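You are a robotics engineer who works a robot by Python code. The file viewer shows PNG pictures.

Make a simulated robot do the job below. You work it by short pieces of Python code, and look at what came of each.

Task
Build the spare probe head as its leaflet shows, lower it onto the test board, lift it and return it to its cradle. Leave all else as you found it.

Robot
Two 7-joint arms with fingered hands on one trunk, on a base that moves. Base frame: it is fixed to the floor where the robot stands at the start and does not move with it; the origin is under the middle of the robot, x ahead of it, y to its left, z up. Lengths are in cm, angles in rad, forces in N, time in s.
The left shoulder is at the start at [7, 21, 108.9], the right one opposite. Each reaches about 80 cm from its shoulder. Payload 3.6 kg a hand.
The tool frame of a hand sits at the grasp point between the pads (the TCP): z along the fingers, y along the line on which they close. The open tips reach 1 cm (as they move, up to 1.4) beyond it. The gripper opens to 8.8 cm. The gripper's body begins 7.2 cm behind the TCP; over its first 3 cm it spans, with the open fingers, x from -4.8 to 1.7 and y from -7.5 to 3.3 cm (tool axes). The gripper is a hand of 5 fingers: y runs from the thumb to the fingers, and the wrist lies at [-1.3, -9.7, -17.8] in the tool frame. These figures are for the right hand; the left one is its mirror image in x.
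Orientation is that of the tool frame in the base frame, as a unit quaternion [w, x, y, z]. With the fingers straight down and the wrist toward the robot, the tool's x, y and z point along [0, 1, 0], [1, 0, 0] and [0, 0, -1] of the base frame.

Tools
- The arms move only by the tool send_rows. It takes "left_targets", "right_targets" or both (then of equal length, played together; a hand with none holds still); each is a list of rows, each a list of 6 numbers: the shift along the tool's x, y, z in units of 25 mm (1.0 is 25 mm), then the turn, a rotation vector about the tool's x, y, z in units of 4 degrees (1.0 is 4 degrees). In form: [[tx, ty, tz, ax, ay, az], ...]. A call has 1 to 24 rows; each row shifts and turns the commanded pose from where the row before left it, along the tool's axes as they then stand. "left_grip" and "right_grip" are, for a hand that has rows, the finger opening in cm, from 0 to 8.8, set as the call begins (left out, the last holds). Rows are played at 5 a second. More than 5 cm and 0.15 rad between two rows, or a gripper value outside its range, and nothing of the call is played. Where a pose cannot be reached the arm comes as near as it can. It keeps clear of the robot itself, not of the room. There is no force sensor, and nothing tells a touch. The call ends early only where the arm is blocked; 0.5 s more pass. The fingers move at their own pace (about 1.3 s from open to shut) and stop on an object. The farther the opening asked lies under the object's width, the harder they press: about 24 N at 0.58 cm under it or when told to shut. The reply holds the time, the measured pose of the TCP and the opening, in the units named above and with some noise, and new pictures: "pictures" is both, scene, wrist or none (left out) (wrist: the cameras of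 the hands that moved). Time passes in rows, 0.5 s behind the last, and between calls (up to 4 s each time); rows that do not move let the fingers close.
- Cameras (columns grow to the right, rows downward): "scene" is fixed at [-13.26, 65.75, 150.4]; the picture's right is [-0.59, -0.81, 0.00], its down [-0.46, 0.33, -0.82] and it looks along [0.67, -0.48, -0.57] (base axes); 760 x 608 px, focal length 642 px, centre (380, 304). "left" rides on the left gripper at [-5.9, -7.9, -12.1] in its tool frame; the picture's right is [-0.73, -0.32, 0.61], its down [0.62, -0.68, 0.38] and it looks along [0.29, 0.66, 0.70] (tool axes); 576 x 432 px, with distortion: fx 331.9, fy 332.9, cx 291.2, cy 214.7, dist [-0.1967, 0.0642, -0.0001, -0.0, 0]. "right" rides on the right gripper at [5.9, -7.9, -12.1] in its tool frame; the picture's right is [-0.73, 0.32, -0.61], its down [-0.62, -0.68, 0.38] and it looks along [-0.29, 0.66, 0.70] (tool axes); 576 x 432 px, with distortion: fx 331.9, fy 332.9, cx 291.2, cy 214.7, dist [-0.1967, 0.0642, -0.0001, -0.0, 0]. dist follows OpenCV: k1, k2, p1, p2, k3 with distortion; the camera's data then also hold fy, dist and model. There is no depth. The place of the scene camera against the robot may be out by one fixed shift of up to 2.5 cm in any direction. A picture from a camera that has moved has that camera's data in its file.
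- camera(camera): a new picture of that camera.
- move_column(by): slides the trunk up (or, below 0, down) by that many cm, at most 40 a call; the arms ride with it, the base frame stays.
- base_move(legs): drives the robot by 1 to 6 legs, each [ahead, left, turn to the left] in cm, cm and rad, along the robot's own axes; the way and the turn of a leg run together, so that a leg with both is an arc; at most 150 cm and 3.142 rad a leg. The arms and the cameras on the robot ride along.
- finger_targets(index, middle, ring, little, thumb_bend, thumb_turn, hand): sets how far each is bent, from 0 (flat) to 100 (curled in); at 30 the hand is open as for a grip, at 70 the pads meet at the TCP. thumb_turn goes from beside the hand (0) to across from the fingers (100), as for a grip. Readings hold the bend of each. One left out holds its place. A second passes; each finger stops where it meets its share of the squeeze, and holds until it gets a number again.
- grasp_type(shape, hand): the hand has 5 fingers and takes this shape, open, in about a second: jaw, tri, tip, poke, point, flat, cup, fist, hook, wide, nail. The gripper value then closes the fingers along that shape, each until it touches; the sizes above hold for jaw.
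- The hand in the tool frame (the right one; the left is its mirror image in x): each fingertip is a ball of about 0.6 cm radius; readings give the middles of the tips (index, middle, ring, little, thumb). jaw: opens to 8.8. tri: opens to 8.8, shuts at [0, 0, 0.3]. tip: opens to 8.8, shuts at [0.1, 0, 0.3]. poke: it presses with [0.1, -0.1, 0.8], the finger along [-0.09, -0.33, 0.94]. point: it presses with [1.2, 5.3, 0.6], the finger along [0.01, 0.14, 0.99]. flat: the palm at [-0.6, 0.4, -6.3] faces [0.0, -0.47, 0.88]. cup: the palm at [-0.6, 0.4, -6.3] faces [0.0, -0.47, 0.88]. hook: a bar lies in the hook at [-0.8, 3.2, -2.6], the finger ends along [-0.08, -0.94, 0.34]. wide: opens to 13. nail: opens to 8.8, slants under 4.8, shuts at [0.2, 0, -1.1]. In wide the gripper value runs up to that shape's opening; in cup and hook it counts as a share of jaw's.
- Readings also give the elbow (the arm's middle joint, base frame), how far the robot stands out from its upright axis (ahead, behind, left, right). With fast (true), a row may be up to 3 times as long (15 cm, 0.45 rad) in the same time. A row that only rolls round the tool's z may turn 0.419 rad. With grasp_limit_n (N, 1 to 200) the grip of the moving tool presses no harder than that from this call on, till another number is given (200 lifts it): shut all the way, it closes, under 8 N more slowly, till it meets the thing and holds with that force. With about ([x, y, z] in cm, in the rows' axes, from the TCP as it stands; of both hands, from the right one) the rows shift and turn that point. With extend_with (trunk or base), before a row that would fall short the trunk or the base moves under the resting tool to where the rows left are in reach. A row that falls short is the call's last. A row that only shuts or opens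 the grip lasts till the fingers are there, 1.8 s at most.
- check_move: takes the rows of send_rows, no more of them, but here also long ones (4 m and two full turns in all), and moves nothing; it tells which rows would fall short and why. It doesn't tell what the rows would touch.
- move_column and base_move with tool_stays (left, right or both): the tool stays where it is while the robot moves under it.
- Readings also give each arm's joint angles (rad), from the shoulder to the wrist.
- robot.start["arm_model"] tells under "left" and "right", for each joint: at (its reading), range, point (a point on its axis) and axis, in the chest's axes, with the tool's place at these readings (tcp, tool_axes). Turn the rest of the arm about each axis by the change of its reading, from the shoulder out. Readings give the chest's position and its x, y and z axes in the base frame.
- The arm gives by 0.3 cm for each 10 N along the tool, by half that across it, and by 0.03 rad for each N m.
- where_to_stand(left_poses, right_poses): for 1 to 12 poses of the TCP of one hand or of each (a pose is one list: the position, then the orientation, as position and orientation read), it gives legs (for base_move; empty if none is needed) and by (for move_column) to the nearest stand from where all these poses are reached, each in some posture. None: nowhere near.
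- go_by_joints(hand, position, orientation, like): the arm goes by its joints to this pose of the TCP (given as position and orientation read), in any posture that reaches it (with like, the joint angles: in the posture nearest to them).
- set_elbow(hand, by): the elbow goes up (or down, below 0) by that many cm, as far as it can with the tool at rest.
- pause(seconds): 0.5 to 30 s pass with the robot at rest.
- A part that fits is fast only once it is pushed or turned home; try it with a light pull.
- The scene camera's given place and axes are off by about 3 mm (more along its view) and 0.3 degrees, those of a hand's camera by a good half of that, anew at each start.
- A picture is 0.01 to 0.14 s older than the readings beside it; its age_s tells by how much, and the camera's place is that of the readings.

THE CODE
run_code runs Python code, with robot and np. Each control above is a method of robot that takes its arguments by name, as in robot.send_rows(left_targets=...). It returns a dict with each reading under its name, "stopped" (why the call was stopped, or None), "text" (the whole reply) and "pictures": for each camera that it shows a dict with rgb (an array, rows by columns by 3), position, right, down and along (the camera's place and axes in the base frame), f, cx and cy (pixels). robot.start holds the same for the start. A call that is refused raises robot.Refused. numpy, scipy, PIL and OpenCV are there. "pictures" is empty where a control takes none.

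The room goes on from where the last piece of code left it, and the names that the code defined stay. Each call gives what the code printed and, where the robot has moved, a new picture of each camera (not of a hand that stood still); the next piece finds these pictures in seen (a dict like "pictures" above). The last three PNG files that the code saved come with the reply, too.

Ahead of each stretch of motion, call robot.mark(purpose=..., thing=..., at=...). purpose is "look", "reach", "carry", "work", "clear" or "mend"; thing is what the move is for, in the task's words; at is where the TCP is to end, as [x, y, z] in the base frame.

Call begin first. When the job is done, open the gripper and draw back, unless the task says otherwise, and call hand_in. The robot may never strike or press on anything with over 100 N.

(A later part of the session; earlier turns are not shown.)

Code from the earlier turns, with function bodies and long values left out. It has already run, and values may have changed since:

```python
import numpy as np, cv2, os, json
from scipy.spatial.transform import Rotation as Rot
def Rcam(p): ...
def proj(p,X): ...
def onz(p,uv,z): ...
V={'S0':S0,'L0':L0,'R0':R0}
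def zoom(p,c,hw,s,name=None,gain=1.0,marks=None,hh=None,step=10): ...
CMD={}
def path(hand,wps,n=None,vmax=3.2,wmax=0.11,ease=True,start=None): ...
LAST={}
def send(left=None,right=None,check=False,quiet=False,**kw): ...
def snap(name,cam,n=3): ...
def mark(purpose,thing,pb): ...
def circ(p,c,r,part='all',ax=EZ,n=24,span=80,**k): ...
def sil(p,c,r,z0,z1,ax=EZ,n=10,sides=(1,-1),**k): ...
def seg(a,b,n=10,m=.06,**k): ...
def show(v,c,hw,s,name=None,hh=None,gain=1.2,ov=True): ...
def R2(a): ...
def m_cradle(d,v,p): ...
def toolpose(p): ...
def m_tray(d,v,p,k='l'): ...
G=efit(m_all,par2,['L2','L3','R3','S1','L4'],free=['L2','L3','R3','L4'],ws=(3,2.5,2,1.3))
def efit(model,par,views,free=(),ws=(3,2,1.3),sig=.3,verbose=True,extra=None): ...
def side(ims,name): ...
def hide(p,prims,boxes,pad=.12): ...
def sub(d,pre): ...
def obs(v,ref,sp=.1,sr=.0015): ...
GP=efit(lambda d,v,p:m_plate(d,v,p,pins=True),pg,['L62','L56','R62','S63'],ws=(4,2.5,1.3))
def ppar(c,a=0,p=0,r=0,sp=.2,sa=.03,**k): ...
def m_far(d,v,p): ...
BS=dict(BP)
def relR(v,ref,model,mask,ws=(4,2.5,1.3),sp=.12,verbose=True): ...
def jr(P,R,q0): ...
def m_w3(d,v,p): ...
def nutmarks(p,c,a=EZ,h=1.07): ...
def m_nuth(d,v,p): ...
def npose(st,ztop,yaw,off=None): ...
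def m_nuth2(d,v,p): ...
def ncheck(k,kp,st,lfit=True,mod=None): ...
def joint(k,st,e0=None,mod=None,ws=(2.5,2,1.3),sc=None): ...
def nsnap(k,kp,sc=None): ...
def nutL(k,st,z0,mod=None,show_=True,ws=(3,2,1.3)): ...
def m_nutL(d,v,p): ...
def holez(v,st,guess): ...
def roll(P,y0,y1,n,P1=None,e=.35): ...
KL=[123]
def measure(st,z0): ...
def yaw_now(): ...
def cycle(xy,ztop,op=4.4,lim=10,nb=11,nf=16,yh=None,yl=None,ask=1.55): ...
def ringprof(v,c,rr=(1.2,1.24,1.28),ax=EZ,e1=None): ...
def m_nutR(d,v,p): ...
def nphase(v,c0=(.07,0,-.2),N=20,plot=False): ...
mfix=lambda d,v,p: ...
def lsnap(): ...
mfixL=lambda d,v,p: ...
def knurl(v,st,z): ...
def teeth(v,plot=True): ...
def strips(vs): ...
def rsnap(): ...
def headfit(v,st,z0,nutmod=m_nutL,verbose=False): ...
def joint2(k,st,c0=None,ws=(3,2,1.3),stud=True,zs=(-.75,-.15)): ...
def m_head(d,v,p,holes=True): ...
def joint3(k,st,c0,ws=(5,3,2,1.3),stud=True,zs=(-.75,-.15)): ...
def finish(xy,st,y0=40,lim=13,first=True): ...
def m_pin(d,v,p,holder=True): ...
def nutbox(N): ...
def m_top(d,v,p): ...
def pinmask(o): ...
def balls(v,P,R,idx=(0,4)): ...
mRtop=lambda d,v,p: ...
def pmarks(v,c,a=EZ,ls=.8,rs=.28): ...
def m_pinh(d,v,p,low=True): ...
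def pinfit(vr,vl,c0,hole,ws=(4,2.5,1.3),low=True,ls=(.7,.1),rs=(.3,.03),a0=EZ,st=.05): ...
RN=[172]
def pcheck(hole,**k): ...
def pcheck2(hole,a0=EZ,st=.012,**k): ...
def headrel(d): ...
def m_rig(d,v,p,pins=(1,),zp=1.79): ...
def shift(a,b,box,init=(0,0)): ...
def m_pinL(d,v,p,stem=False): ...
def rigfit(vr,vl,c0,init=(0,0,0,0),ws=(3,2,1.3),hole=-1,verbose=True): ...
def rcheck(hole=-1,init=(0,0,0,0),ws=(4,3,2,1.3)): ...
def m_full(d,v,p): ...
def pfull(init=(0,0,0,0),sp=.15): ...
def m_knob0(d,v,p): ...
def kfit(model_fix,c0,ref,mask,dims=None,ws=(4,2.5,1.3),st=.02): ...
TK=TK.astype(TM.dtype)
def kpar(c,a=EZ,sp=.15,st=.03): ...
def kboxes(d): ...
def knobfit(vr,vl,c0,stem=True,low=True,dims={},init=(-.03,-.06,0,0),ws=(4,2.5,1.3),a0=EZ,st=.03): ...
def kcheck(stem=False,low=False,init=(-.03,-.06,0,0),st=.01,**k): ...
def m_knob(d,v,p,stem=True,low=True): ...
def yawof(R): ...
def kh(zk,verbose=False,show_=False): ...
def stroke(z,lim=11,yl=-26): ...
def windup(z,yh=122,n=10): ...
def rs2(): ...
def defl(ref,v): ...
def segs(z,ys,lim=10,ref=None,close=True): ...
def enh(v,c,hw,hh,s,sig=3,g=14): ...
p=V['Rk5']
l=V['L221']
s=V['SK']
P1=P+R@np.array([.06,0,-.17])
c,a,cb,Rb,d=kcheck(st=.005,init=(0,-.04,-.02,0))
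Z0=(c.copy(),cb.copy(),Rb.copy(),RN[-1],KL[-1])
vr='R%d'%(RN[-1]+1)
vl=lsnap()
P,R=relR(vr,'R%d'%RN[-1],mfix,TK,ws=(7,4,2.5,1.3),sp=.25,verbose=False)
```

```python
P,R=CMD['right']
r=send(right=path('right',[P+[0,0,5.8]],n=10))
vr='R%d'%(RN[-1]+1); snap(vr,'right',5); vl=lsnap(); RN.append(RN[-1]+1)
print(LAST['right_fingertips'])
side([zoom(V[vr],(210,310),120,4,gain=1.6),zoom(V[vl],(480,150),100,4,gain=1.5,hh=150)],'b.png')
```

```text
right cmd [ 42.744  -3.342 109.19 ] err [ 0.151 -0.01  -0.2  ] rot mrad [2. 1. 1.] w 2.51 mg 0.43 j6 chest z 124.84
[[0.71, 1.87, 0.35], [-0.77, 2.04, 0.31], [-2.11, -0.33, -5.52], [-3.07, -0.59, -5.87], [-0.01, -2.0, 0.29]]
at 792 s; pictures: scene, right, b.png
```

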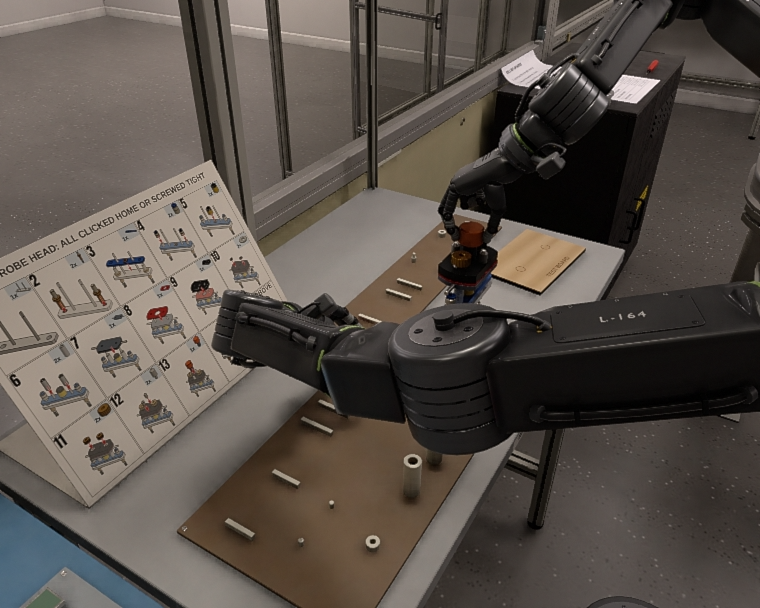

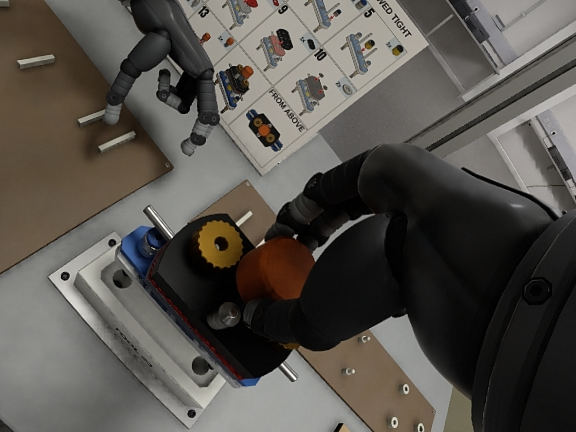

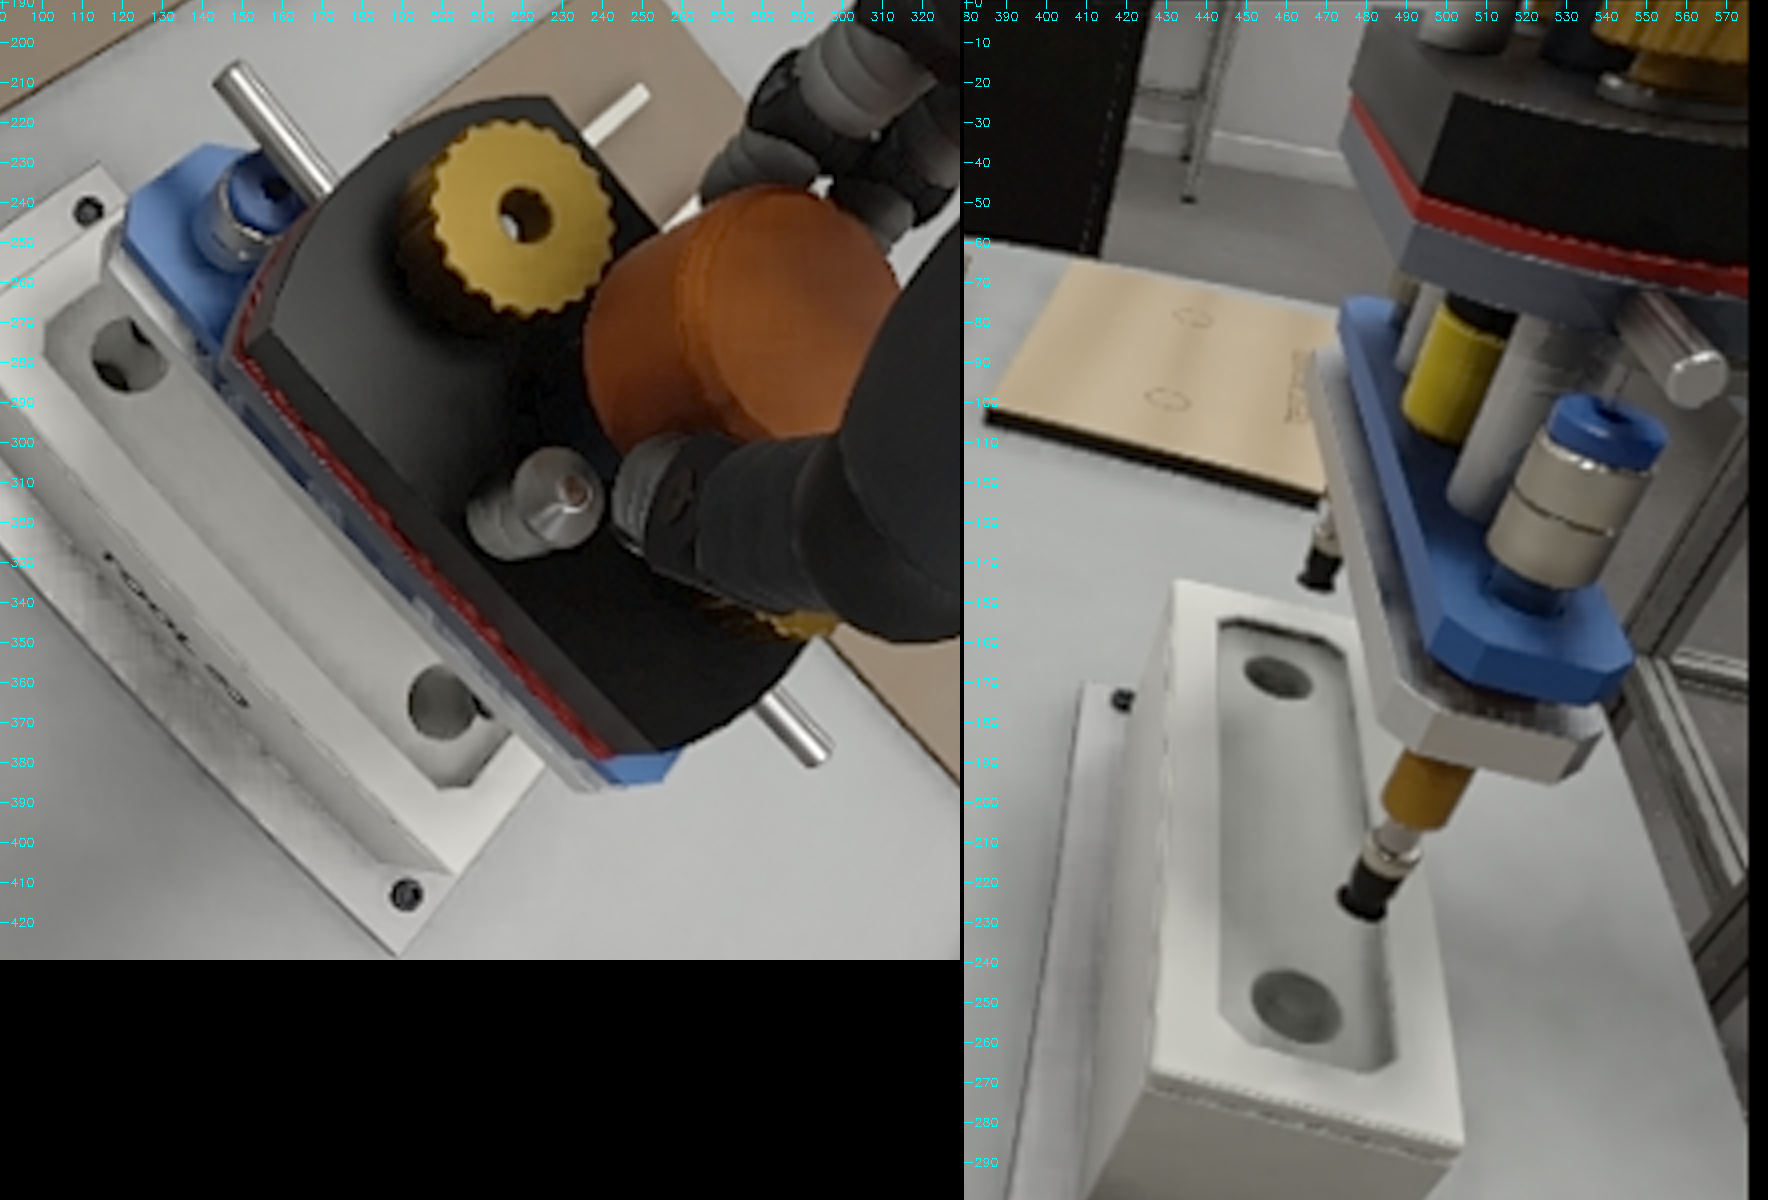

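```python
vr,vl='R%d'%RN[-1],'L%d'%KL[-1]; print(vr,vl)
def octa(w,l,c): return np.array([(w,-l+c),(w,l-c),(w-c,l),(-w+c,l),(-w,l-c),(-w,-l+c),(-w+c,-l),(w-c,-l)])
HB=dict(ox=-.02,oy=0,oa=0.,w=1.5,l=6.95,c=.55,zt=-6.81,zb=-7.44,zc=-11.6,rc=.43,rn=.33,rb=.58,zl=-9.0,hd=5.247)
PK=dict(x=42.77,y=-3.29,a=.003,w=1.58,l=7.03,c=.58,z=91.49,zf=91.19,rh=.8)
def lowframe(d):
    cb,Rb=headrel(d); D=dict(HB); D.update(sub(d,'h_')); Rl=Rb@R2(D['oa']); return cb+Rb@[D['ox'],D['oy'],0],Rl,D
def headboxes(d):
    cb,Rb=headrel(d); c,R,D=lowframe(d)
    return [(cb+Rb@[0,0,-1.1],Rb,(2.75,4.3,1.05)),(c+R@[0,0,-5.95],R,(1.25,6.7,.3)),(c+R@[0,0,(D['zt']+D['zb'])/2],R,(D['w']-.14,D['l']-.3,.18))]
def m_low(d,v,p,cups=True,zmin=-1e9):
    c,R,D=lowframe(d); a=R[:,2]; O=octa(D['w'],D['l'],D['c']); cl=R.T@(p['position']-c); o=[]; k=dict(nomask=1) if p['cam']=='left' else {}
    for i in range(8):
        A,B=O[i],O[(i+1)%8]; nn=np.array([B[1]-A[1],A[0]-B[0]]); L=np.linalg.norm(nn); nn/=L; n=int(np.clip(L*2,3,18))
        f=(cl[:2]-A)@nn
        q=seg(c+R@np.r_[A,D['zb']],c+R@np.r_[B,D['zb']],n,m=.15 if L<1.5 else .06,**k); q['wt']=1. if f>1 else 0.; o.append(q)
    bx=headboxes(d); o=hide(p,o,bx[:2])
    if cups:
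        q=[]
        for s in (1,-1):
            e=c+R@[0,s*D['hd'],0]
            q+=[circ(p,e+a*D['zc'],D['rc'],'front',ax=a,n=9,span=80,**k),sil(p,e,D['rn'],D['zc']+.35,D['zc']+.8,ax=a,n=3,**k),sil(p,e,D['rb'],D['zl']+.15,D['zl']+.9,ax=a,n=4,**k),circ(p,e+a*D['zl'],D['rb'],'front',ax=a,n=6,span=70,wt=.7,**k)]
        o+=hide(p,q,bx)
    for q in o: q['wt']=np.where(q['P'][:,2]<zmin,0,q['wt'])
    return o
def m_pocket(d,v,p,holes=True):
    D=dict(PK); D.update(sub(d,'p_')); c=np.array([D['x'],D['y'],0]); R=R2(D['a']); O=octa(D['w'],D['l'],D['c']); o=[]; k=dict(nomask=1) if p['cam']=='left' else {}
    for i in range(8):
        A,B=O[i],O[(i+1)%8]; L=np.linalg.norm(B-A); o.append(seg(c+R@np.r_[A,D['z']],c+R@np.r_[B,D['z']],int(np.clip(L*2,3,18)),m=.15 if L<1.5 else .06,**k))
    if holes:
        for s in (1,-1): o.append(circ(p,c+R@[0,s*5.247,D['zf']],D['rh'],n=16,**k))
    return o
def hpar(cb,Rb,sp=.2,sa=.03):
    e=Rot.from_matrix(Rb).as_euler('ZYX'); par={'b_'+k:x for k,x in ppar(cb,a=e[0],p=e[1],r=e[2],sp=sp,sa=sa).items()}; par.update(zF=(1.83,0),zN=(1.81,0)); return par
def mfix2(d,v,p,bx): return hide(p,m_cradle(G,v,p)+m_tray(G,v,p)+m_far(G,v,p),bx)
def inhand(v,cb,Rb):
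    P,R=toolpose(V[v]); return R.T@(cb-P),R.T@Rb
HH0=inhand('R%d'%Z0[3],Z0[1],Z0[2]); print(HH0)
V[vr]['mask']=TK; P,R=toolpose(V[vr]); cb,Rb=P+R@HH0[0],R@HH0[1]
d0={k:x[0] for k,x in hpar(cb,Rb).items()}; bx=headboxes(d0)
efit(lambda d,v,p:mfix2(d,v,p,bx),{},[vr],free=[vr],ws=(6,4,2.5,1.3))
obs(vl,'L%d'%KL[-2]); efit(lambda d,v,p:mfix2(d,v,p,bx),{},[vl],free=[vl],ws=(3,2,1.3))
P,R=toolpose(V[vr]); cb,Rb=P+R@HH0[0],R@HH0[1]; print('tool-cmd',P-CMD['right'][0])
d1=efit(m_full,hpar(cb,Rb,.1,.03),[vr],ws=(4,2.5,1.3))
def ov(v,prims,c,hw,s,hh=None,gain=1.5):
    p=V[v]; P=np.vstack([q['P'] for q in prims]); w=np.concatenate([np.broadcast_to(q.get('wt',1),len(q['P'])) for q in prims]); uv=proj(p,P)
    return zoom(p,c,hw,s,gain=gain,hh=hh,marks=[(uv[w>0],(0,255,0)),(uv[w<=0],(255,0,0))] if (w<=0).sum()>1 else [uv],step=20)
side([ov(v,m_low(d1,v,V[v])+hide(V[v],m_pocket(d1,v,V[v]),headboxes(d1)),c,hw,5,hh) for v,c,hw,hh in ((vr,(180,315),95,100),(vl,(490,185),70,100))],'a.png')
```

```text
R211 L224
(array([-0.042, -0.054,  3.533]), array([[-0.268,  0.963, -0.009],
       [ 0.963,  0.268,  0.001],
       [ 0.003, -0.008, -1.   ]]))
R211 n95 med0.08
   R211 dpose [-0.062 -0.035  0.024] [-1.9  0.3 -0.7]
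L224 n101 med0.09
   L224 dpose [-0.011 -0.01   0.029] [ 0.7 -0.6 -0.4]
tool-cmd [-0.025 -0.025 -0.198]
R211 n103 med0.22
  b_x=42.728(7) b_y=-3.380(4) b_z=105.263(14) b_a=0.015(2) b_p=0.003(2) b_r=0.017(2)
at 792 s; pictures: a.png
```

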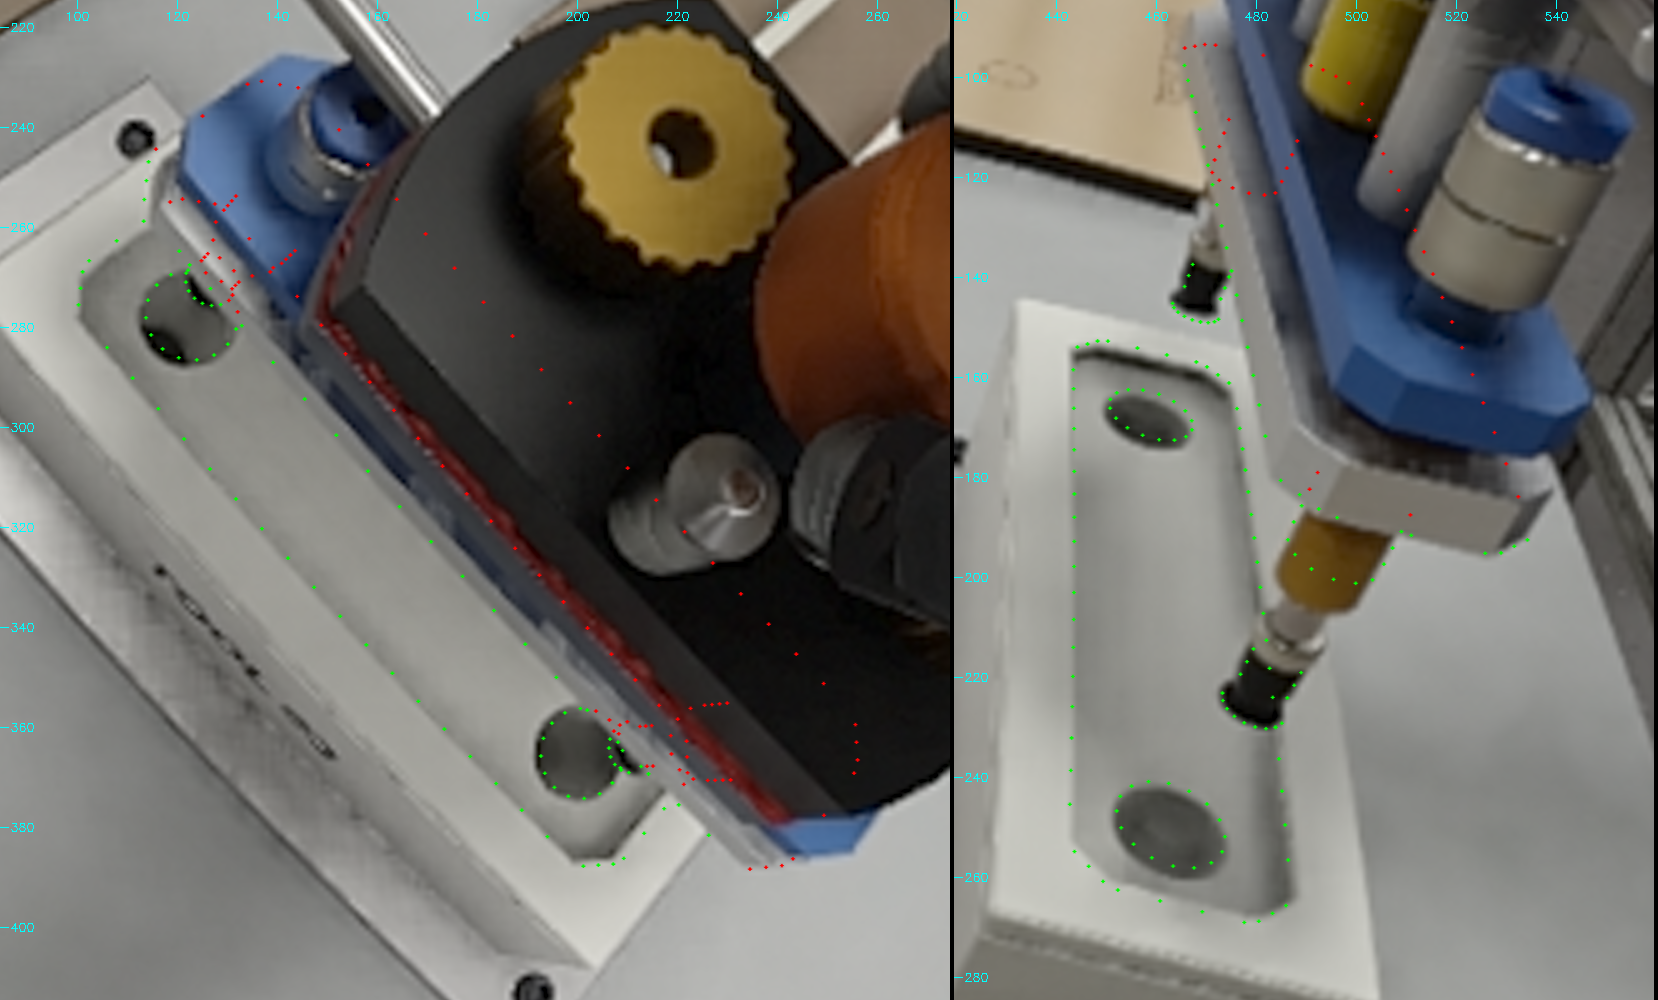

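```python
HB['zl']=-9.55
def m_hd(d,v,p,top=True,cups=True,zmin=-1e9):
    o=m_low(d,v,p,cups,zmin)
    if top:
        t=m_full(d,v,p)
        if p['cam']=='left':
            cb,Rb=headrel(d); c=cb+Rb@[0,0,4.79]; t=hide(p,t,kboxes(dict(kx=c[0],ky=c[1],kz=c[2])))
        o+=t
    return o
def m_ret(d,v,p,cups=True,zmin=-1e9,pocket=True):
    bx=headboxes(d); c,R,D=lowframe(d); bx2=bx+[(c+R@[0,s*5.247,-9.6],R,(.5,.5,2.)) for s in (1,-1)]+[(c+R@[0,0,-7.1],R,(D['w'],D['l'],.33))]
    return m_hd(d,v,p,cups=cups,zmin=zmin)+mfix2(d,v,p,bx2)+(hide(p,m_pocket(d,v,p),bx2) if pocket else [])
for v,sp,sr in ((vr,.05,.002),(vl,.02,.0006)): V[v]['prior']=(V[v]['position'].copy(),Rcam(V[v])); V[v]['sp']=sp; V[v]['sr']=sr
par=hpar(*headrel(d1),.1,.02)
par.update({'h_'+k:(HB[k],s) for k,s in dict(ox=.03,oy=.03,oa=.005,w=.1,l=.1,c=.1,zb=.08,zc=.1,rc=.05,rn=.05,rb=.05,zl=.3).items()})
par.update({'p_'+k:(PK[k],s) for k,s in dict(x=.1,y=.1,a=.01,w=.1,l=.1,c=.1,zf=.1,rh=.1).items()})
d2=efit(m_ret,par,[vr,vl],free=[vr,vl],ws=(4,3,2,1.3))
side([show(v,c,hw,5,hh=hh,gain=1.5) for v,c,hw,hh in ((vr,(180,315),95,100),(vl,(490,185),70,100))],'a.png')
```

```text
Traceback (most recent call last):
  File "code325", line 17, in <module>
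    d2=efit(m_ret,par,[vr,vl],free=[vr,vl],ws=(4,3,2,1.3))
  File "code27", line 43, in efit
    s=gn(res,x,args=(E,),iters=10); x=s.x
  File "code27", line 9, in gn
    e=np.zeros(len(x)); e[i]=1e-6; J[:,i]=(res(x+e,*args)-r)/1e-6
                                           ~~~^^^^^^^^^^^
  File "code27", line 35, in res
    r.append(((projRT(p,p['position'],np.stack([p['right'],p['down'],p['along']],1),P[m])-uv[m])*nn[m]).sum(1)*(1 if split else wt[m]/sig))
                                                                                    ~^^^
IndexError: boolean index did not match indexed array along axis 0; size of axis is 702 but size of corresponding boolean axis is 704
at 792 s; pictures: none, as the robot has not moved
```

```python
NE=[18,3,4,3,18,3,4,3]
def m_low(d,v,p,cups=True,zmin=-1e9):
    c,R,D=lowframe(d); a=R[:,2]; O=octa(D['w'],D['l'],D['c']); cl=R.T@(p['position']-c); o=[]; k=dict(nomask=1) if p['cam']=='left' else {}
    for i in range(8):
        A,B=O[i],O[(i+1)%8]; nn=np.array([B[1]-A[1],A[0]-B[0]]); nn/=np.linalg.norm(nn); f=(cl[:2]-A)@nn
        q=seg(c+R@np.r_[A,D['zb']],c+R@np.r_[B,D['zb']],NE[i],m=.15 if NE[i]<5 else .06,**k); q['wt']=1. if f>1 else 0.; o.append(q)
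    bx=headboxes(d); o=hide(p,o,bx[:2])
    if cups:
        q=[]
        for s in (1,-1):
            e=c+R@[0,s*D['hd'],0]
            q+=[circ(p,e+a*D['zc'],D['rc'],'front',ax=a,n=9,span=80,**k),sil(p,e,D['rn'],D['zc']+.35,D['zc']+.8,ax=a,n=3,**k),sil(p,e,D['rb'],D['zl']+.15,D['zl']+.9,ax=a,n=4,**k),circ(p,e+a*D['zl'],D['rb'],'front',ax=a,n=6,span=70,wt=.7,**k)]
        o+=hide(p,q,bx)
    for q in o: q['wt']=np.where(q['P'][:,2]<zmin,0,q['wt'])
    return o
def m_pocket(d,v,p,holes=True):
    D=dict(PK); D.update(sub(d,'p_')); c=np.array([D['x'],D['y'],0]); R=R2(D['a']); O=octa(D['w'],D['l'],D['c']); o=[]; k=dict(nomask=1) if p['cam']=='left' else {}
    for i in range(8):
        A,B=O[i],O[(i+1)%8]; o.append(seg(c+R@np.r_[A,D['z']],c+R@np.r_[B,D['z']],NE[i],m=.15 if NE[i]<5 else .06,**k))
    if holes:
        for s in (1,-1): o.append(circ(p,c+R@[0,s*5.247,D['zf']],D['rh'],n=16,**k))
    return o
d2=efit(m_ret,par,[vr,vl],free=[vr,vl],ws=(4,3,2,1.3))
side([show(v,c,hw,5,hh=hh,gain=1.5) for v,c,hw,hh in ((vr,(180,315),95,100),(vl,(490,185),70,100))],'a.png')
```

```text
R211 n280 med0.14 | L224 n307 med0.14
  b_x=42.725(11) b_y=-3.359(13) b_z=105.283(9) b_a=0.016(1) b_p=-0.002(1) b_r=0.008(1) h_ox=-0.049(13) h_oy=0.014(16) h_oa=0.006(1) h_w=1.496(9) h_l=6.805(31) h_c=0.542(27) h_zb=-7.553(18) h_zc=-11.588(19) h_rc=0.446(10) h_rn=0.380(7) h_rb=0.544(6) h_zl=-9.537(18) p_x=42.753(6) p_y=-3.274(8) p_a=0.011(1) p_w=1.614(5) p_l=6.880(9) p_c=0.553(14) p_zf=91.033(9) p_rh=0.854(5)
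   R211 dpose [-0.009  0.033  0.003] [-0.8 -0.4  0. ]
   L224 dpose [0.016 0.009 0.017] [-0.1  0.3 -0.5]
at 792 s; pictures: a.png
```

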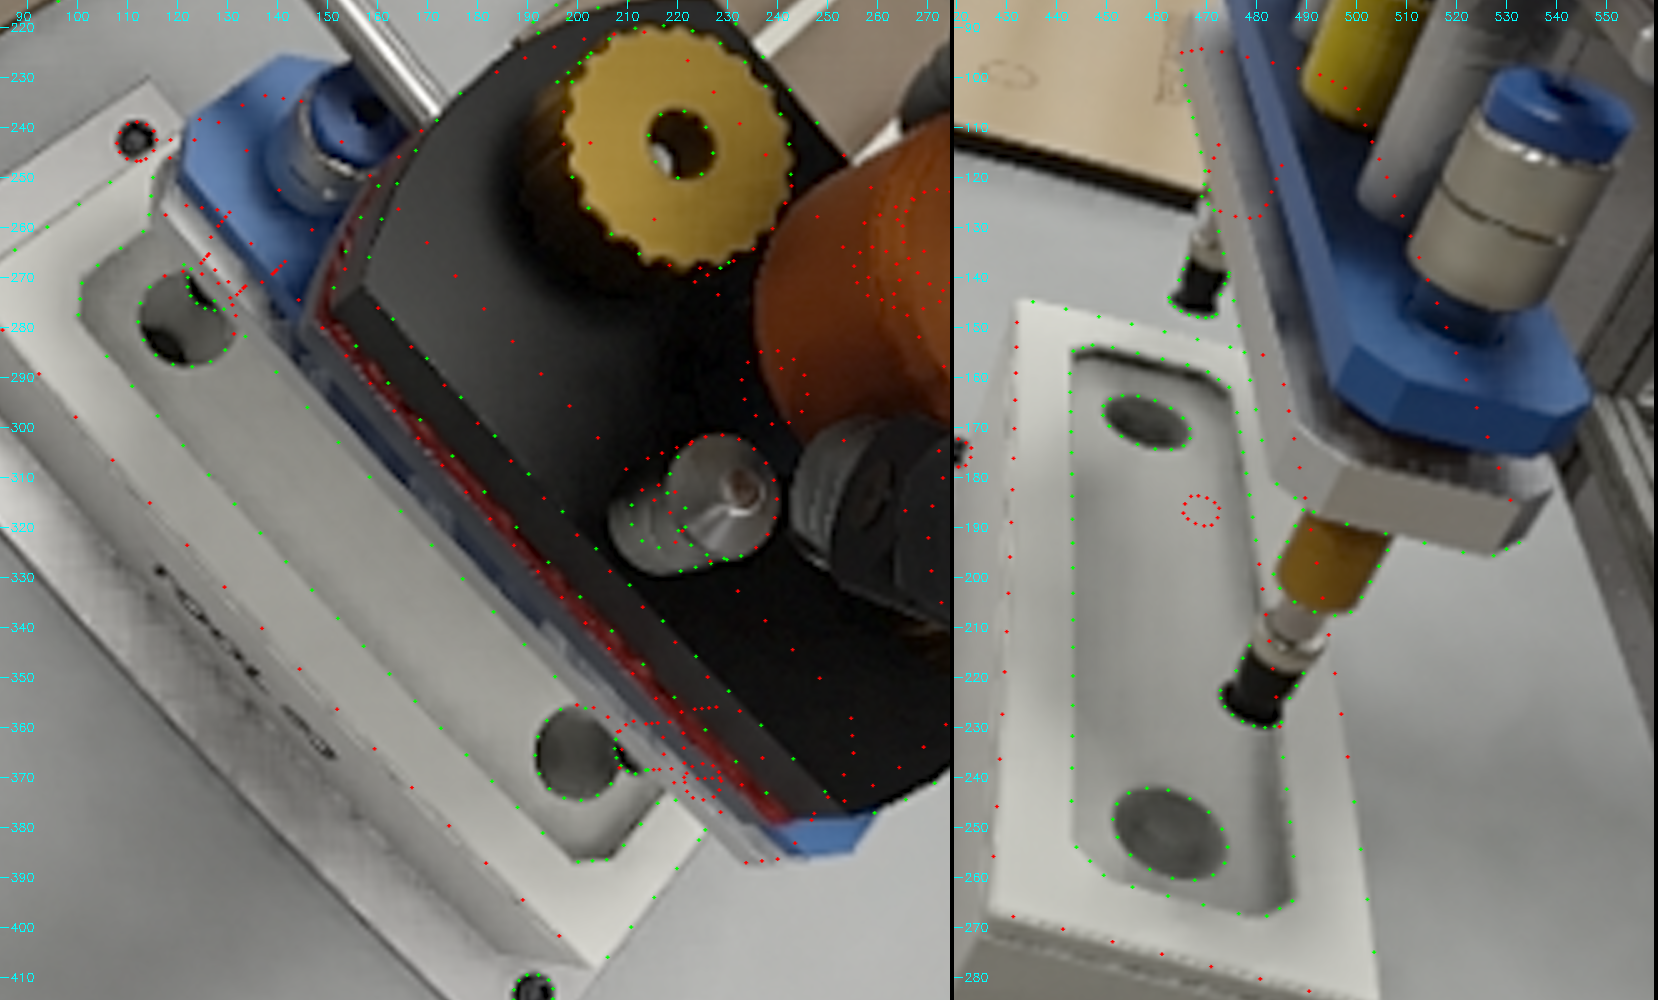

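```python
HB.update(sub(d2,'h_')); PK.update(sub(d2,'p_'))
dH={k:x for k,x in d2.items() if k[:2] not in('h_','p_')}
def moveto(d,tips,yaw,level=1.):
    """commanded pose that puts the middle between the tips at `tips`, head level at yaw"""
    c,R,D=lowframe(d); t=c+R@[0,0,D['zc']]; Q=R2(yaw)@R.T
    if level!=1: 
        e=Rot.from_matrix(R).as_euler('ZYX'); Q=Rot.from_euler('ZYX',[yaw,e[1]*(1-level),e[2]*(1-level)]).as_matrix()@R.T
    P,Rc=CMD['right']; return np.array(tips)+Q@(P-t),Q@Rc
PHI=CMD['right']; HH=inhand(vr,*headrel(dH)); print(HH)
Pb,Rb_=moveto(dH,[44.31,-39.1,88.2],-.0995); print(Pb,yawof(Rb_))
P,R=CMD['right']
def mix(R0,R1,t): return Rot.from_rotvec(Rot.from_matrix(R1@R0.T).as_rotvec()*t).as_matrix()@R0
pth=path('right',[(P+[.6,-15,.2],mix(R,Rb_,.45)),(Pb+[-.2,4.5,3.6],mix(R,Rb_,.92)),(Pb+[0,.3,1.2],Rb_),(Pb,Rb_)],n=24)
print(np.round([p for p,_ in pth],1))
send(right=pth,check=True); print(LAST['right_joint angles'],LAST['right_elbow'])
```

```text
(array([-0.014,  0.003,  3.718]), array([[-0.245,  0.969, -0.008],
       [ 0.97 ,  0.245, -0.004],
       [-0.002, -0.009, -1.   ]]))
[ 44.391 -39.074 103.695] 8.077397749474464
[[ 42.8  -4.2 109.2]
 [ 42.8  -5.2 109.3]
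 [ 42.9  -6.3 109.3]
 [ 42.9  -7.7 109.3]
 [ 43.   -9.2 109.3]
 [ 43.  -10.8 109.4]
 [ 43.1 -12.5 109.4]
 [ 43.2 -14.3 109.4]
 [ 43.2 -16.2 109.4]
 [ 43.3 -18.1 109.4]
 [ 43.4 -20.1 109.4]
 [ 43.5 -22.1 109.3]
 [ 43.6 -24.1 109.1]
 [ 43.7 -26.1 108.9]
 [ 43.8 -28.1 108.6]
 [ 43.9 -29.9 108.3]
 [ 44.  -31.7 108. ]
 [ 44.1 -33.3 107.6]
 [ 44.2 -34.8 107.2]
 [ 44.3 -36.3 106.7]
 [ 44.3 -37.6 106. ]
 [ 44.4 -38.5 105.3]
 [ 44.4 -38.9 104.5]
 [ 44.4 -39.1 103.7]]
every row is in reach
right fingertips at the last pose, as now bent (base frame): [[57.5, -17.2, 103.2], [58.4, -18.4, 103.3], [57.1, -20.7, 109.1], [57.4, -21.7, 109.5], [54.6, -19.9, 103.3]]
[2.108, 0.428, -2.086, 2.058, 1.176, -0.981, 1.543] [37.74, -20.12, 138.48]
at 792 s; pictures: scene
```

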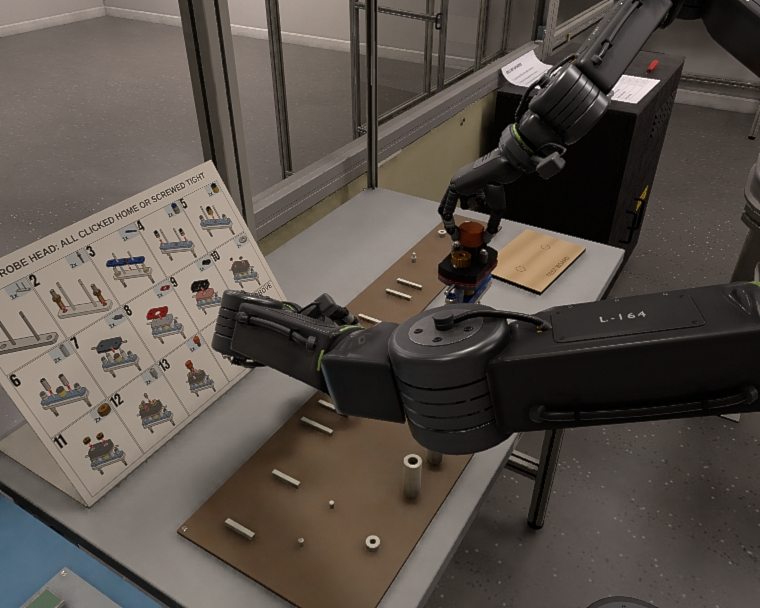

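```python
def handfit(v,HHi,mask=None):
    V[v]['mask']=TK if mask is None else mask
    P,R=toolpose(V[v]); cb,Rb=P+R@HHi[0],R@HHi[1]
    def mm(d,v,p):
        cb,Rb=headrel(d); c=cb+Rb@[-.02,.03,4.8]
        return m_full(d,v,p)+m_knob(dict(kx=c[0],ky=c[1],kz=c[2],ktx=Rb[0,2]/Rb[2,2],kty=Rb[1,2]/Rb[2,2]),v,p)[:3]
    d=efit(mm,hpar(cb,Rb,.15,.03),[v],ws=(4,2.5,1.3),verbose=False); h=inhand(v,*headrel(d))
    print(v,'t',round(V[v]['rd']['time'],1),'plate in hand',h[0],'knob',h[0]+h[1]@[0,0,4.8],'rot',(Rot.from_matrix(h[1]@HH0[1].T).as_rotvec()*1000).round()); return h
for v in ['R209','R210','R211']: handfit(v,HH)
```

```text
R209 t 786.7 plate in hand [-0.035 -0.059  3.519] knob [-0.054 -0.046 -1.281] rot [ 2. -5.  3.]
R210 t 788.4 plate in hand [-0.016  0.001  3.685] knob [-0.087 -0.007 -1.114] rot [-2.  6.  4.]
R211 t 791.7 plate in hand [-0.007  0.005  3.725] knob [-0.052 -0.001 -1.074] rot [ -2.   1. -22.]
at 792 s; pictures: none, as the robot has not moved
```

```python
mark('carry','probe head: onto the test board',Pb-[0,0,1.3])
r=send(right=pth)
vr='R%d'%(RN[-1]+1); snap(vr,'right',5); vl=lsnap(); RN.append(RN[-1]+1); snap('SB','scene',4)
HH=handfit(vr,HH); print(LAST['right_fingertips'])
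side([zoom(V[vr],(190,310),120,4,gain=1.4),zoom(V[vl],(437,65),55,8,gain=1.4,hh=60)],'a.png')
```

```text
right cmd [ 44.391 -39.074 103.695] err [ 0.495 -0.038 -0.145] rot mrad [-3.  1.  6.] w 2.48 mg 0.43 j3 chest z 125.21
R212 t 798.0 plate in hand [ 0.011 -0.016  3.814] knob [-0.055 -0.081 -0.985] rot [-15.   5. -18.]
[[0.81, 1.8, 0.29], [-0.83, 1.87, 0.34], [-2.11, -0.33, -5.52], [-3.07, -0.59, -5.87], [-0.05, -2.1, 0.33]]
at 798 s; pictures: scene, right, a.png
```

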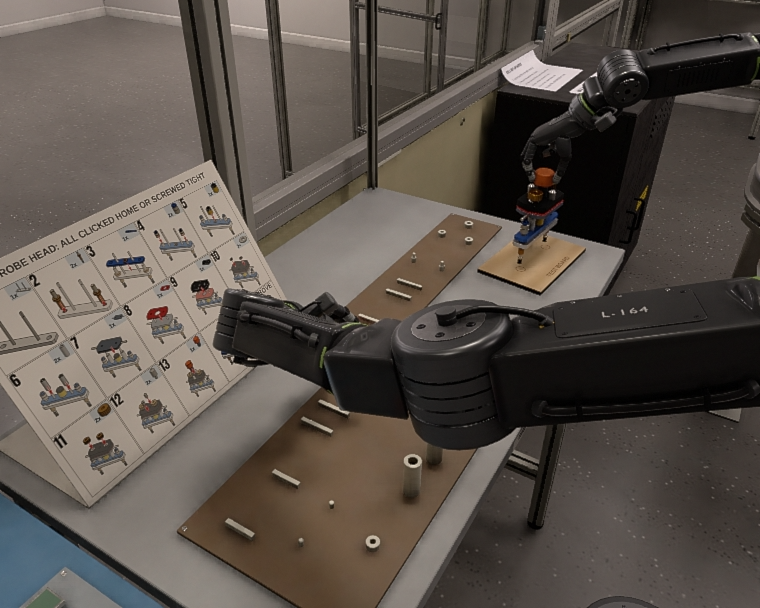

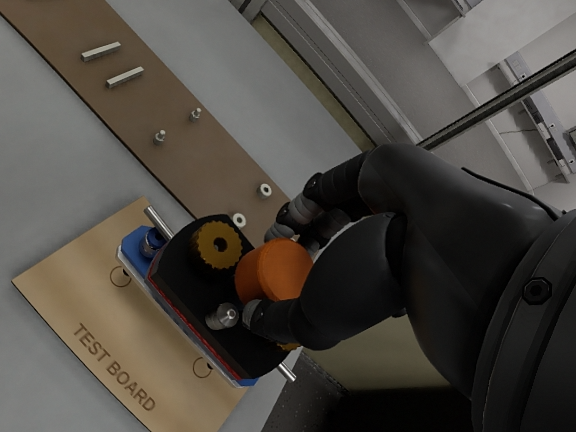

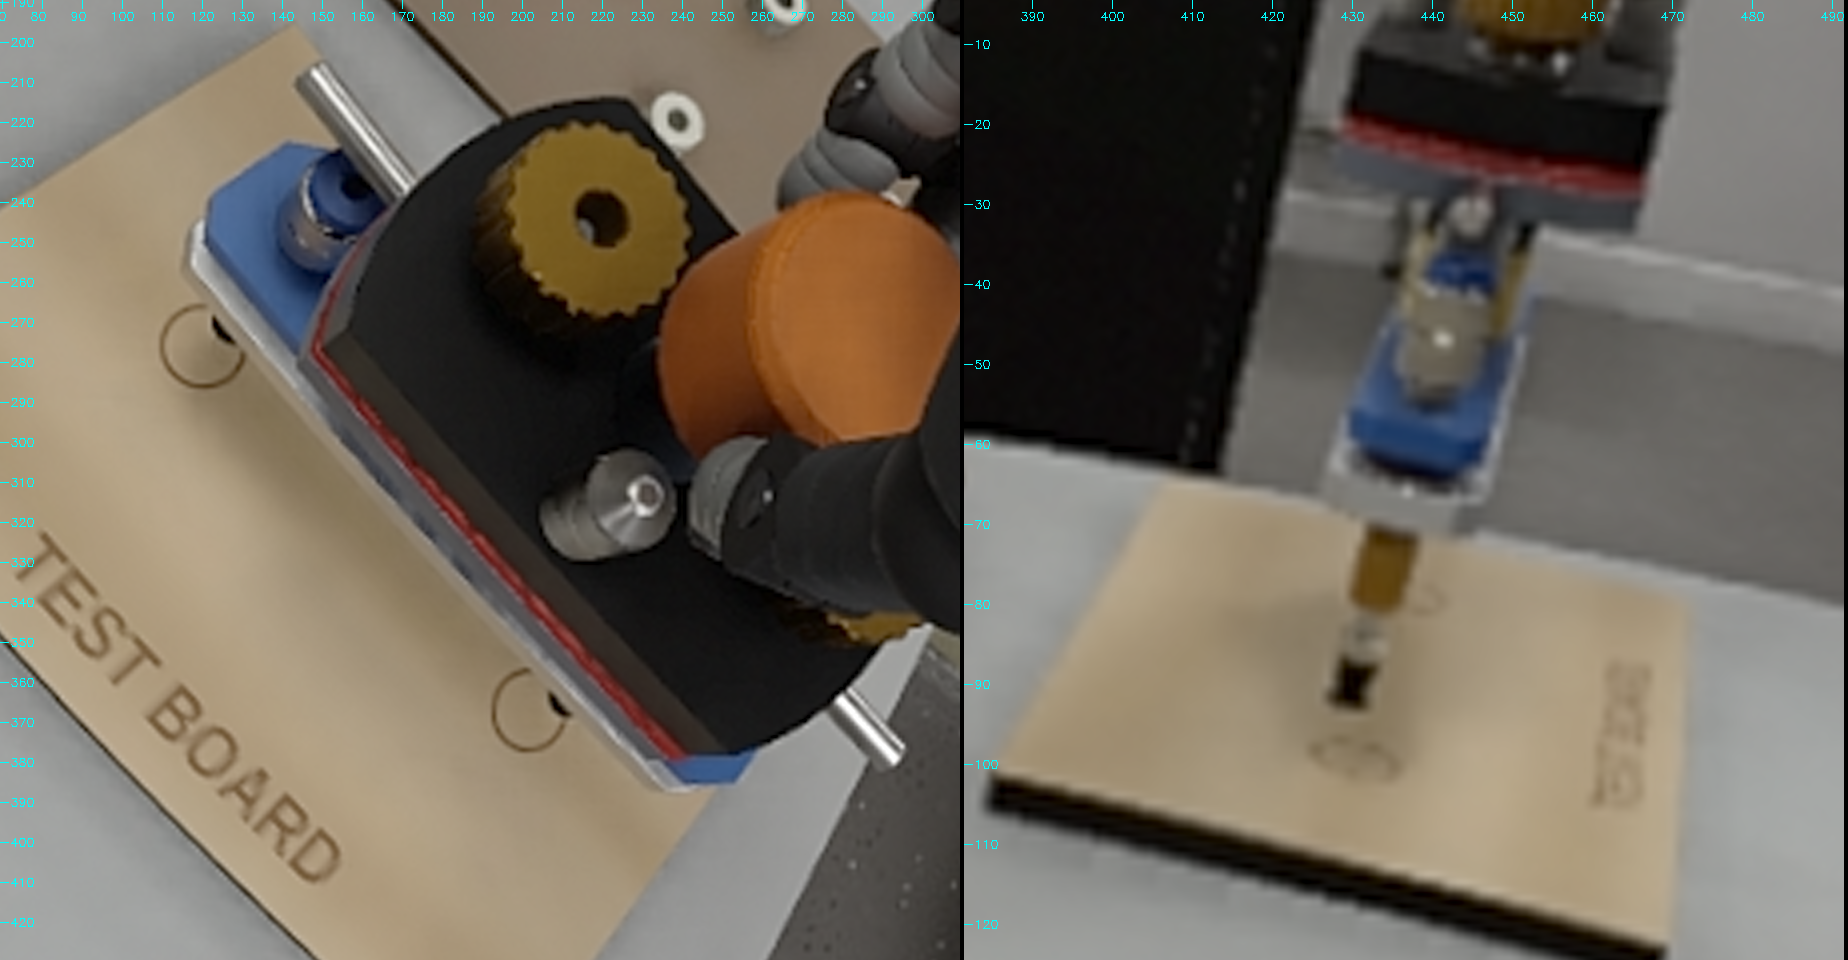

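```python
BD=dict(x=44.3,y=-39.1,z=86.97,a=-.0995,w=6.5,l=9.9,cx=0.,cy=0.,rc=.93,t=.75)
def m_board(d,v,p):
    D=dict(BD); D.update(sub(d,'t_')); c=np.array([D['x'],D['y'],D['z']]); R=R2(D['a']); W=lambda x,y,z=0:c+R@[x,y,z]; w,l=D['w'],D['l']; k=dict(nomask=1) if p['cam']=='left' else {}
    o=[seg(W(w,-l),W(w,l),14,**k),seg(W(-w,-l),W(-w,l),14,**k),seg(W(-w,l),W(w,l),12,**k),seg(W(-w,-l),W(w,-l),12,wt=.5,**k)]
    if p['cam']=='left': o.append(seg(W(-w,l,-D['t']),W(w,l,-D['t']),12,**k))
    else: o+=[circ(p,W(D['cx'],D['cy']+s*5.25),D['rc'],n=20,pol=-1) for s in (1,-1)]
    return o
def m_tb(d,v,p):
    bx=headboxes(d); c,R,D=lowframe(d); bx2=bx+[(c+R@[0,s*5.247,-9.6],R,(.5,.5,2.)) for s in (1,-1)]+[(c+R@[0,0,-7.1],R,(D['w'],D['l'],.33))]
    fx=m_far(G,v,p)+(m_cradle(G,v,p)+m_pocket({},v,p) if p['cam']=='left' else [])
    return m_hd(d,v,p,top=p['cam']=='right')+hide(p,m_board(d,v,p)+fx,bx2)
def boardfit(vr,vl,free_board=True,HHi=None):
    HHi=HHi or HH
    V[vr]['mask']=TK; P,R=toolpose(V[vr]); d0={k:x[0] for k,x in hpar(P+R@HHi[0],R@HHi[1]).items()}; bx=headboxes(d0)
    V[vr]['sp']=.3; efit(lambda d,v,p:hide(p,m_far(G,v,p)+m_board({},v,p),bx+[(lowframe(d0)[0]-[0,0,7.1],lowframe(d0)[1],(1.5,6.8,.4))]),{},[vr],free=[vr],ws=(6,4,2.5),verbose=False)
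    P,R=toolpose(V[vr])
    for v,sp,sr in ((vr,.1,.002),(vl,.02,.0006)): V[v]['prior']=(V[v]['position'].copy(),Rcam(V[v])); V[v]['sp']=sp; V[v]['sr']=sr
    par=hpar(P+R@HHi[0],R@HHi[1],.15,.02)
    if free_board: par.update({'t_'+k:(BD[k],s) for k,s in dict(x=.2,y=.2,z=.1,a=.02,w=.3,l=.3,cx=.2,cy=.2,rc=.1,t=.1).items()})
    d=efit(m_tb,par,[vr,vl],free=[vr,vl],ws=(4,3,2,1.3))
    D=dict(BD); D.update(sub(d,'t_')); c,R,H_=lowframe(d); Rt=R2(D['a']); ct=np.array([D['x'],D['y'],D['z']])+Rt@[D['cx'],D['cy'],0]
    for s in (1,-1): print('tip',s,'- circle',c+R@[0,s*5.247,H_['zc']]-ct-Rt@[0,s*5.25,0])
    P,R=toolpose(V[vr]); print('tool-cmd',P-V[vr]['cmd'][0],'in hand',inhand(vr,*headrel(d))[0])
    side([show(vr,(160,315),115,4,gain=1.4),show(vl,(432,75),55,8,gain=1.4)],'a.png'); return d,ct,D
d3,ct,D=boardfit(vr,vl)
```

```text
R212 n225 med0.12 | L225 n302 med0.12
  b_x=44.653(23) b_y=-39.229(53) b_z=99.702(22) b_a=-0.107(1) b_p=-0.011(1) b_r=0.003(1) t_x=44.272(15) t_y=-39.081(56) t_z=86.918(24) t_a=-0.104(1) t_w=6.454(9) t_l=9.962(17) t_cx=0.029(14) t_cy=0.005(17) t_rc=0.919(7) t_t=0.845(19)
   R212 dpose [0.033 0.034 0.001] [ 0.5  0.6 -1.2]
   L225 dpose [-0.008 -0.001  0.002] [ 0.  -0.2 -0.2]
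tip 1 - circle [ 0.411 -0.114  1.211]
tip -1 - circle [ 0.448 -0.112  1.183]
tool-cmd [ 0.272 -0.128 -0.157] in hand [ 0.007 -0.008  3.835]
at 798 s; pictures: a.png
```

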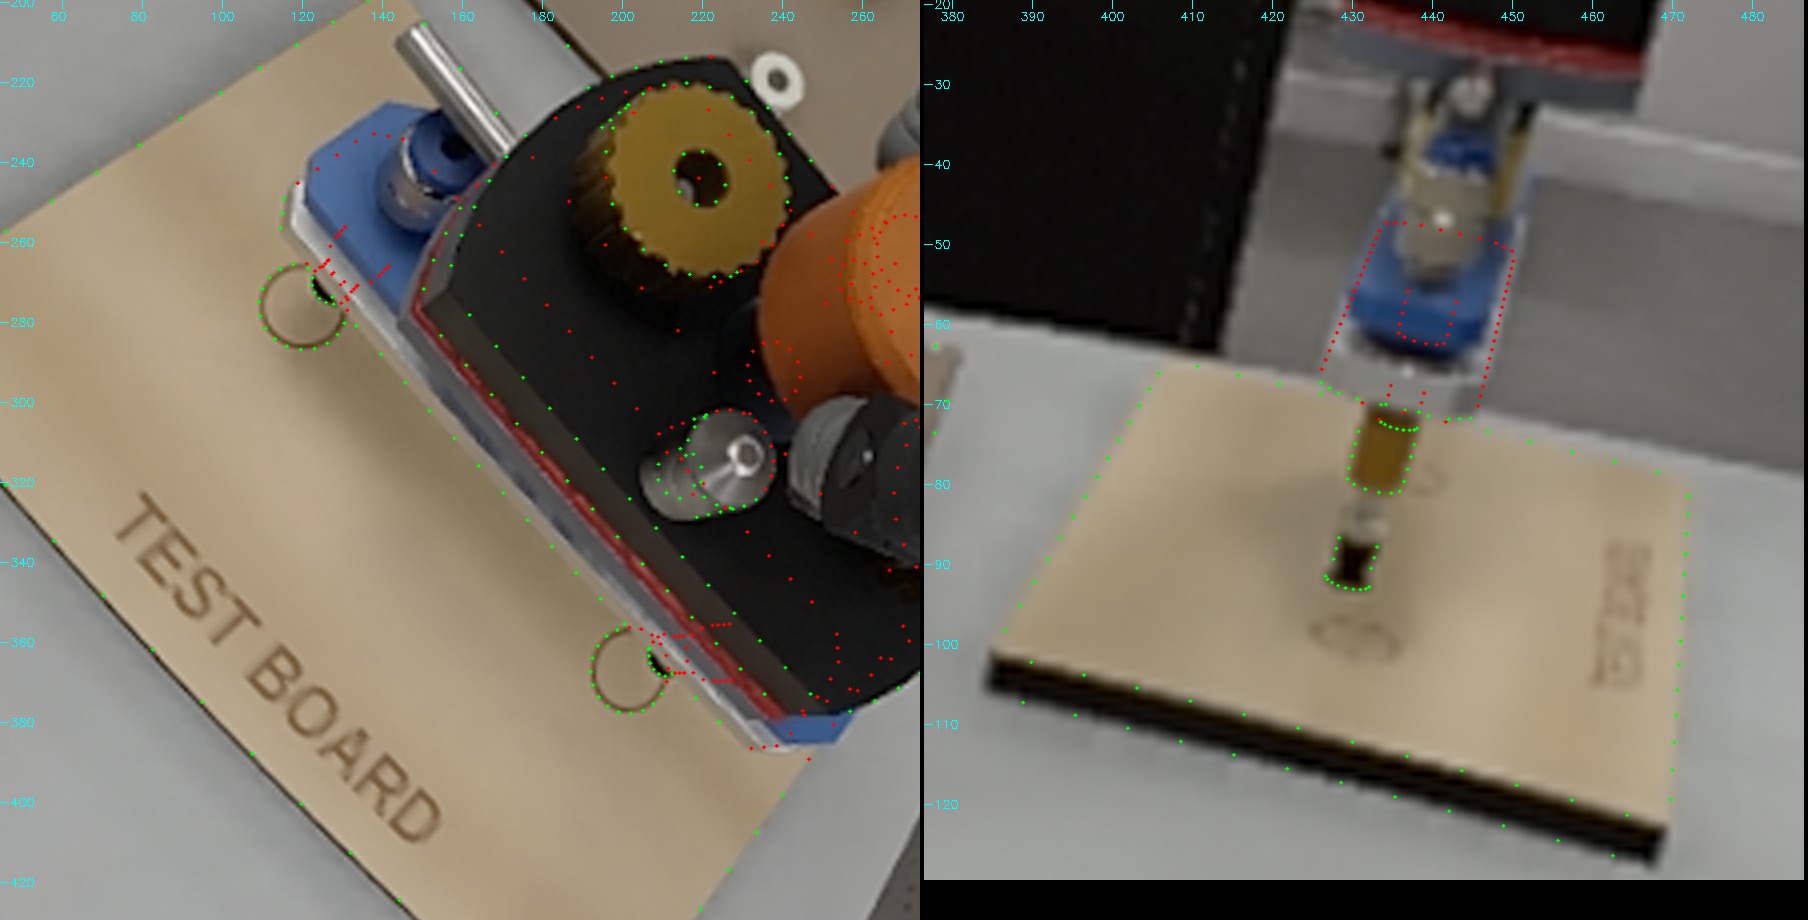

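```python
BD.update(sub(d3,'t_')); dH={k:x for k,x in d3.items() if k[:2]!='t_'}; HH=inhand(vr,*headrel(dH))
Pn,Rn=moveto(dH,ct+[.04,0,0],BD['a']); print(Pn)
mark('work','probe head: lower onto the test board',Pn-[0,0,.5])
pth=path('right',[(Pn+[0,0,.55],Rn)],n=4)+[(Pn+[0,0,z],Rn) for z in (.35,.15,-.02,-.18,-.33,-.45)]
r=send(right=pth+[pth[-1]]*2)
vr='R%d'%(RN[-1]+1); snap(vr,'right',5); vl=lsnap(); RN.append(RN[-1]+1); snap('SB2','scene',4)
HHn=handfit(vr,HH)
d4,ct,D=boardfit(vr,vl,False,HHn)
side([zoom(V['SB2'],(535,225),45,9,gain=1.3,hh=65),zoom(V[vl],(435,75),35,14,gain=1.3,hh=42)],'b.png')
```

```text
[ 44.169 -38.935 102.5  ]
right cmd [ 44.169 -38.935 102.05 ] err [0.312 0.099 0.04 ] rot mrad [1. 0. 3.] w 2.5 mg 0.42 j3 chest z 125.19
R213 t 800.5 plate in hand [-0.023 -0.007  3.76 ] knob [-0.019 -0.081 -1.039] rot [-16.  -9. -20.]
R213 n199 med0.14 | L226 n294 med0.12
  b_x=44.315(14) b_y=-39.048(17) b_z=98.264(14) b_a=-0.110(1) b_p=-0.002(1) b_r=-0.006(1)
   R213 dpose [-0.019 -0.026 -0.02 ] [ 0.8 -0.7  0.5]
   L226 dpose [ 0.003  0.007 -0.004] [-0.4  0.  -0.3]
tip 1 - circle [-0.015 -0.023 -0.272]
tip -1 - circle [-0.009 -0.018 -0.211]
tool-cmd [ 0.195 -0.069 -0.015] in hand [-0.026 -0.004  3.772]
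at 801 s; pictures: scene, right, a.png, b.png
```

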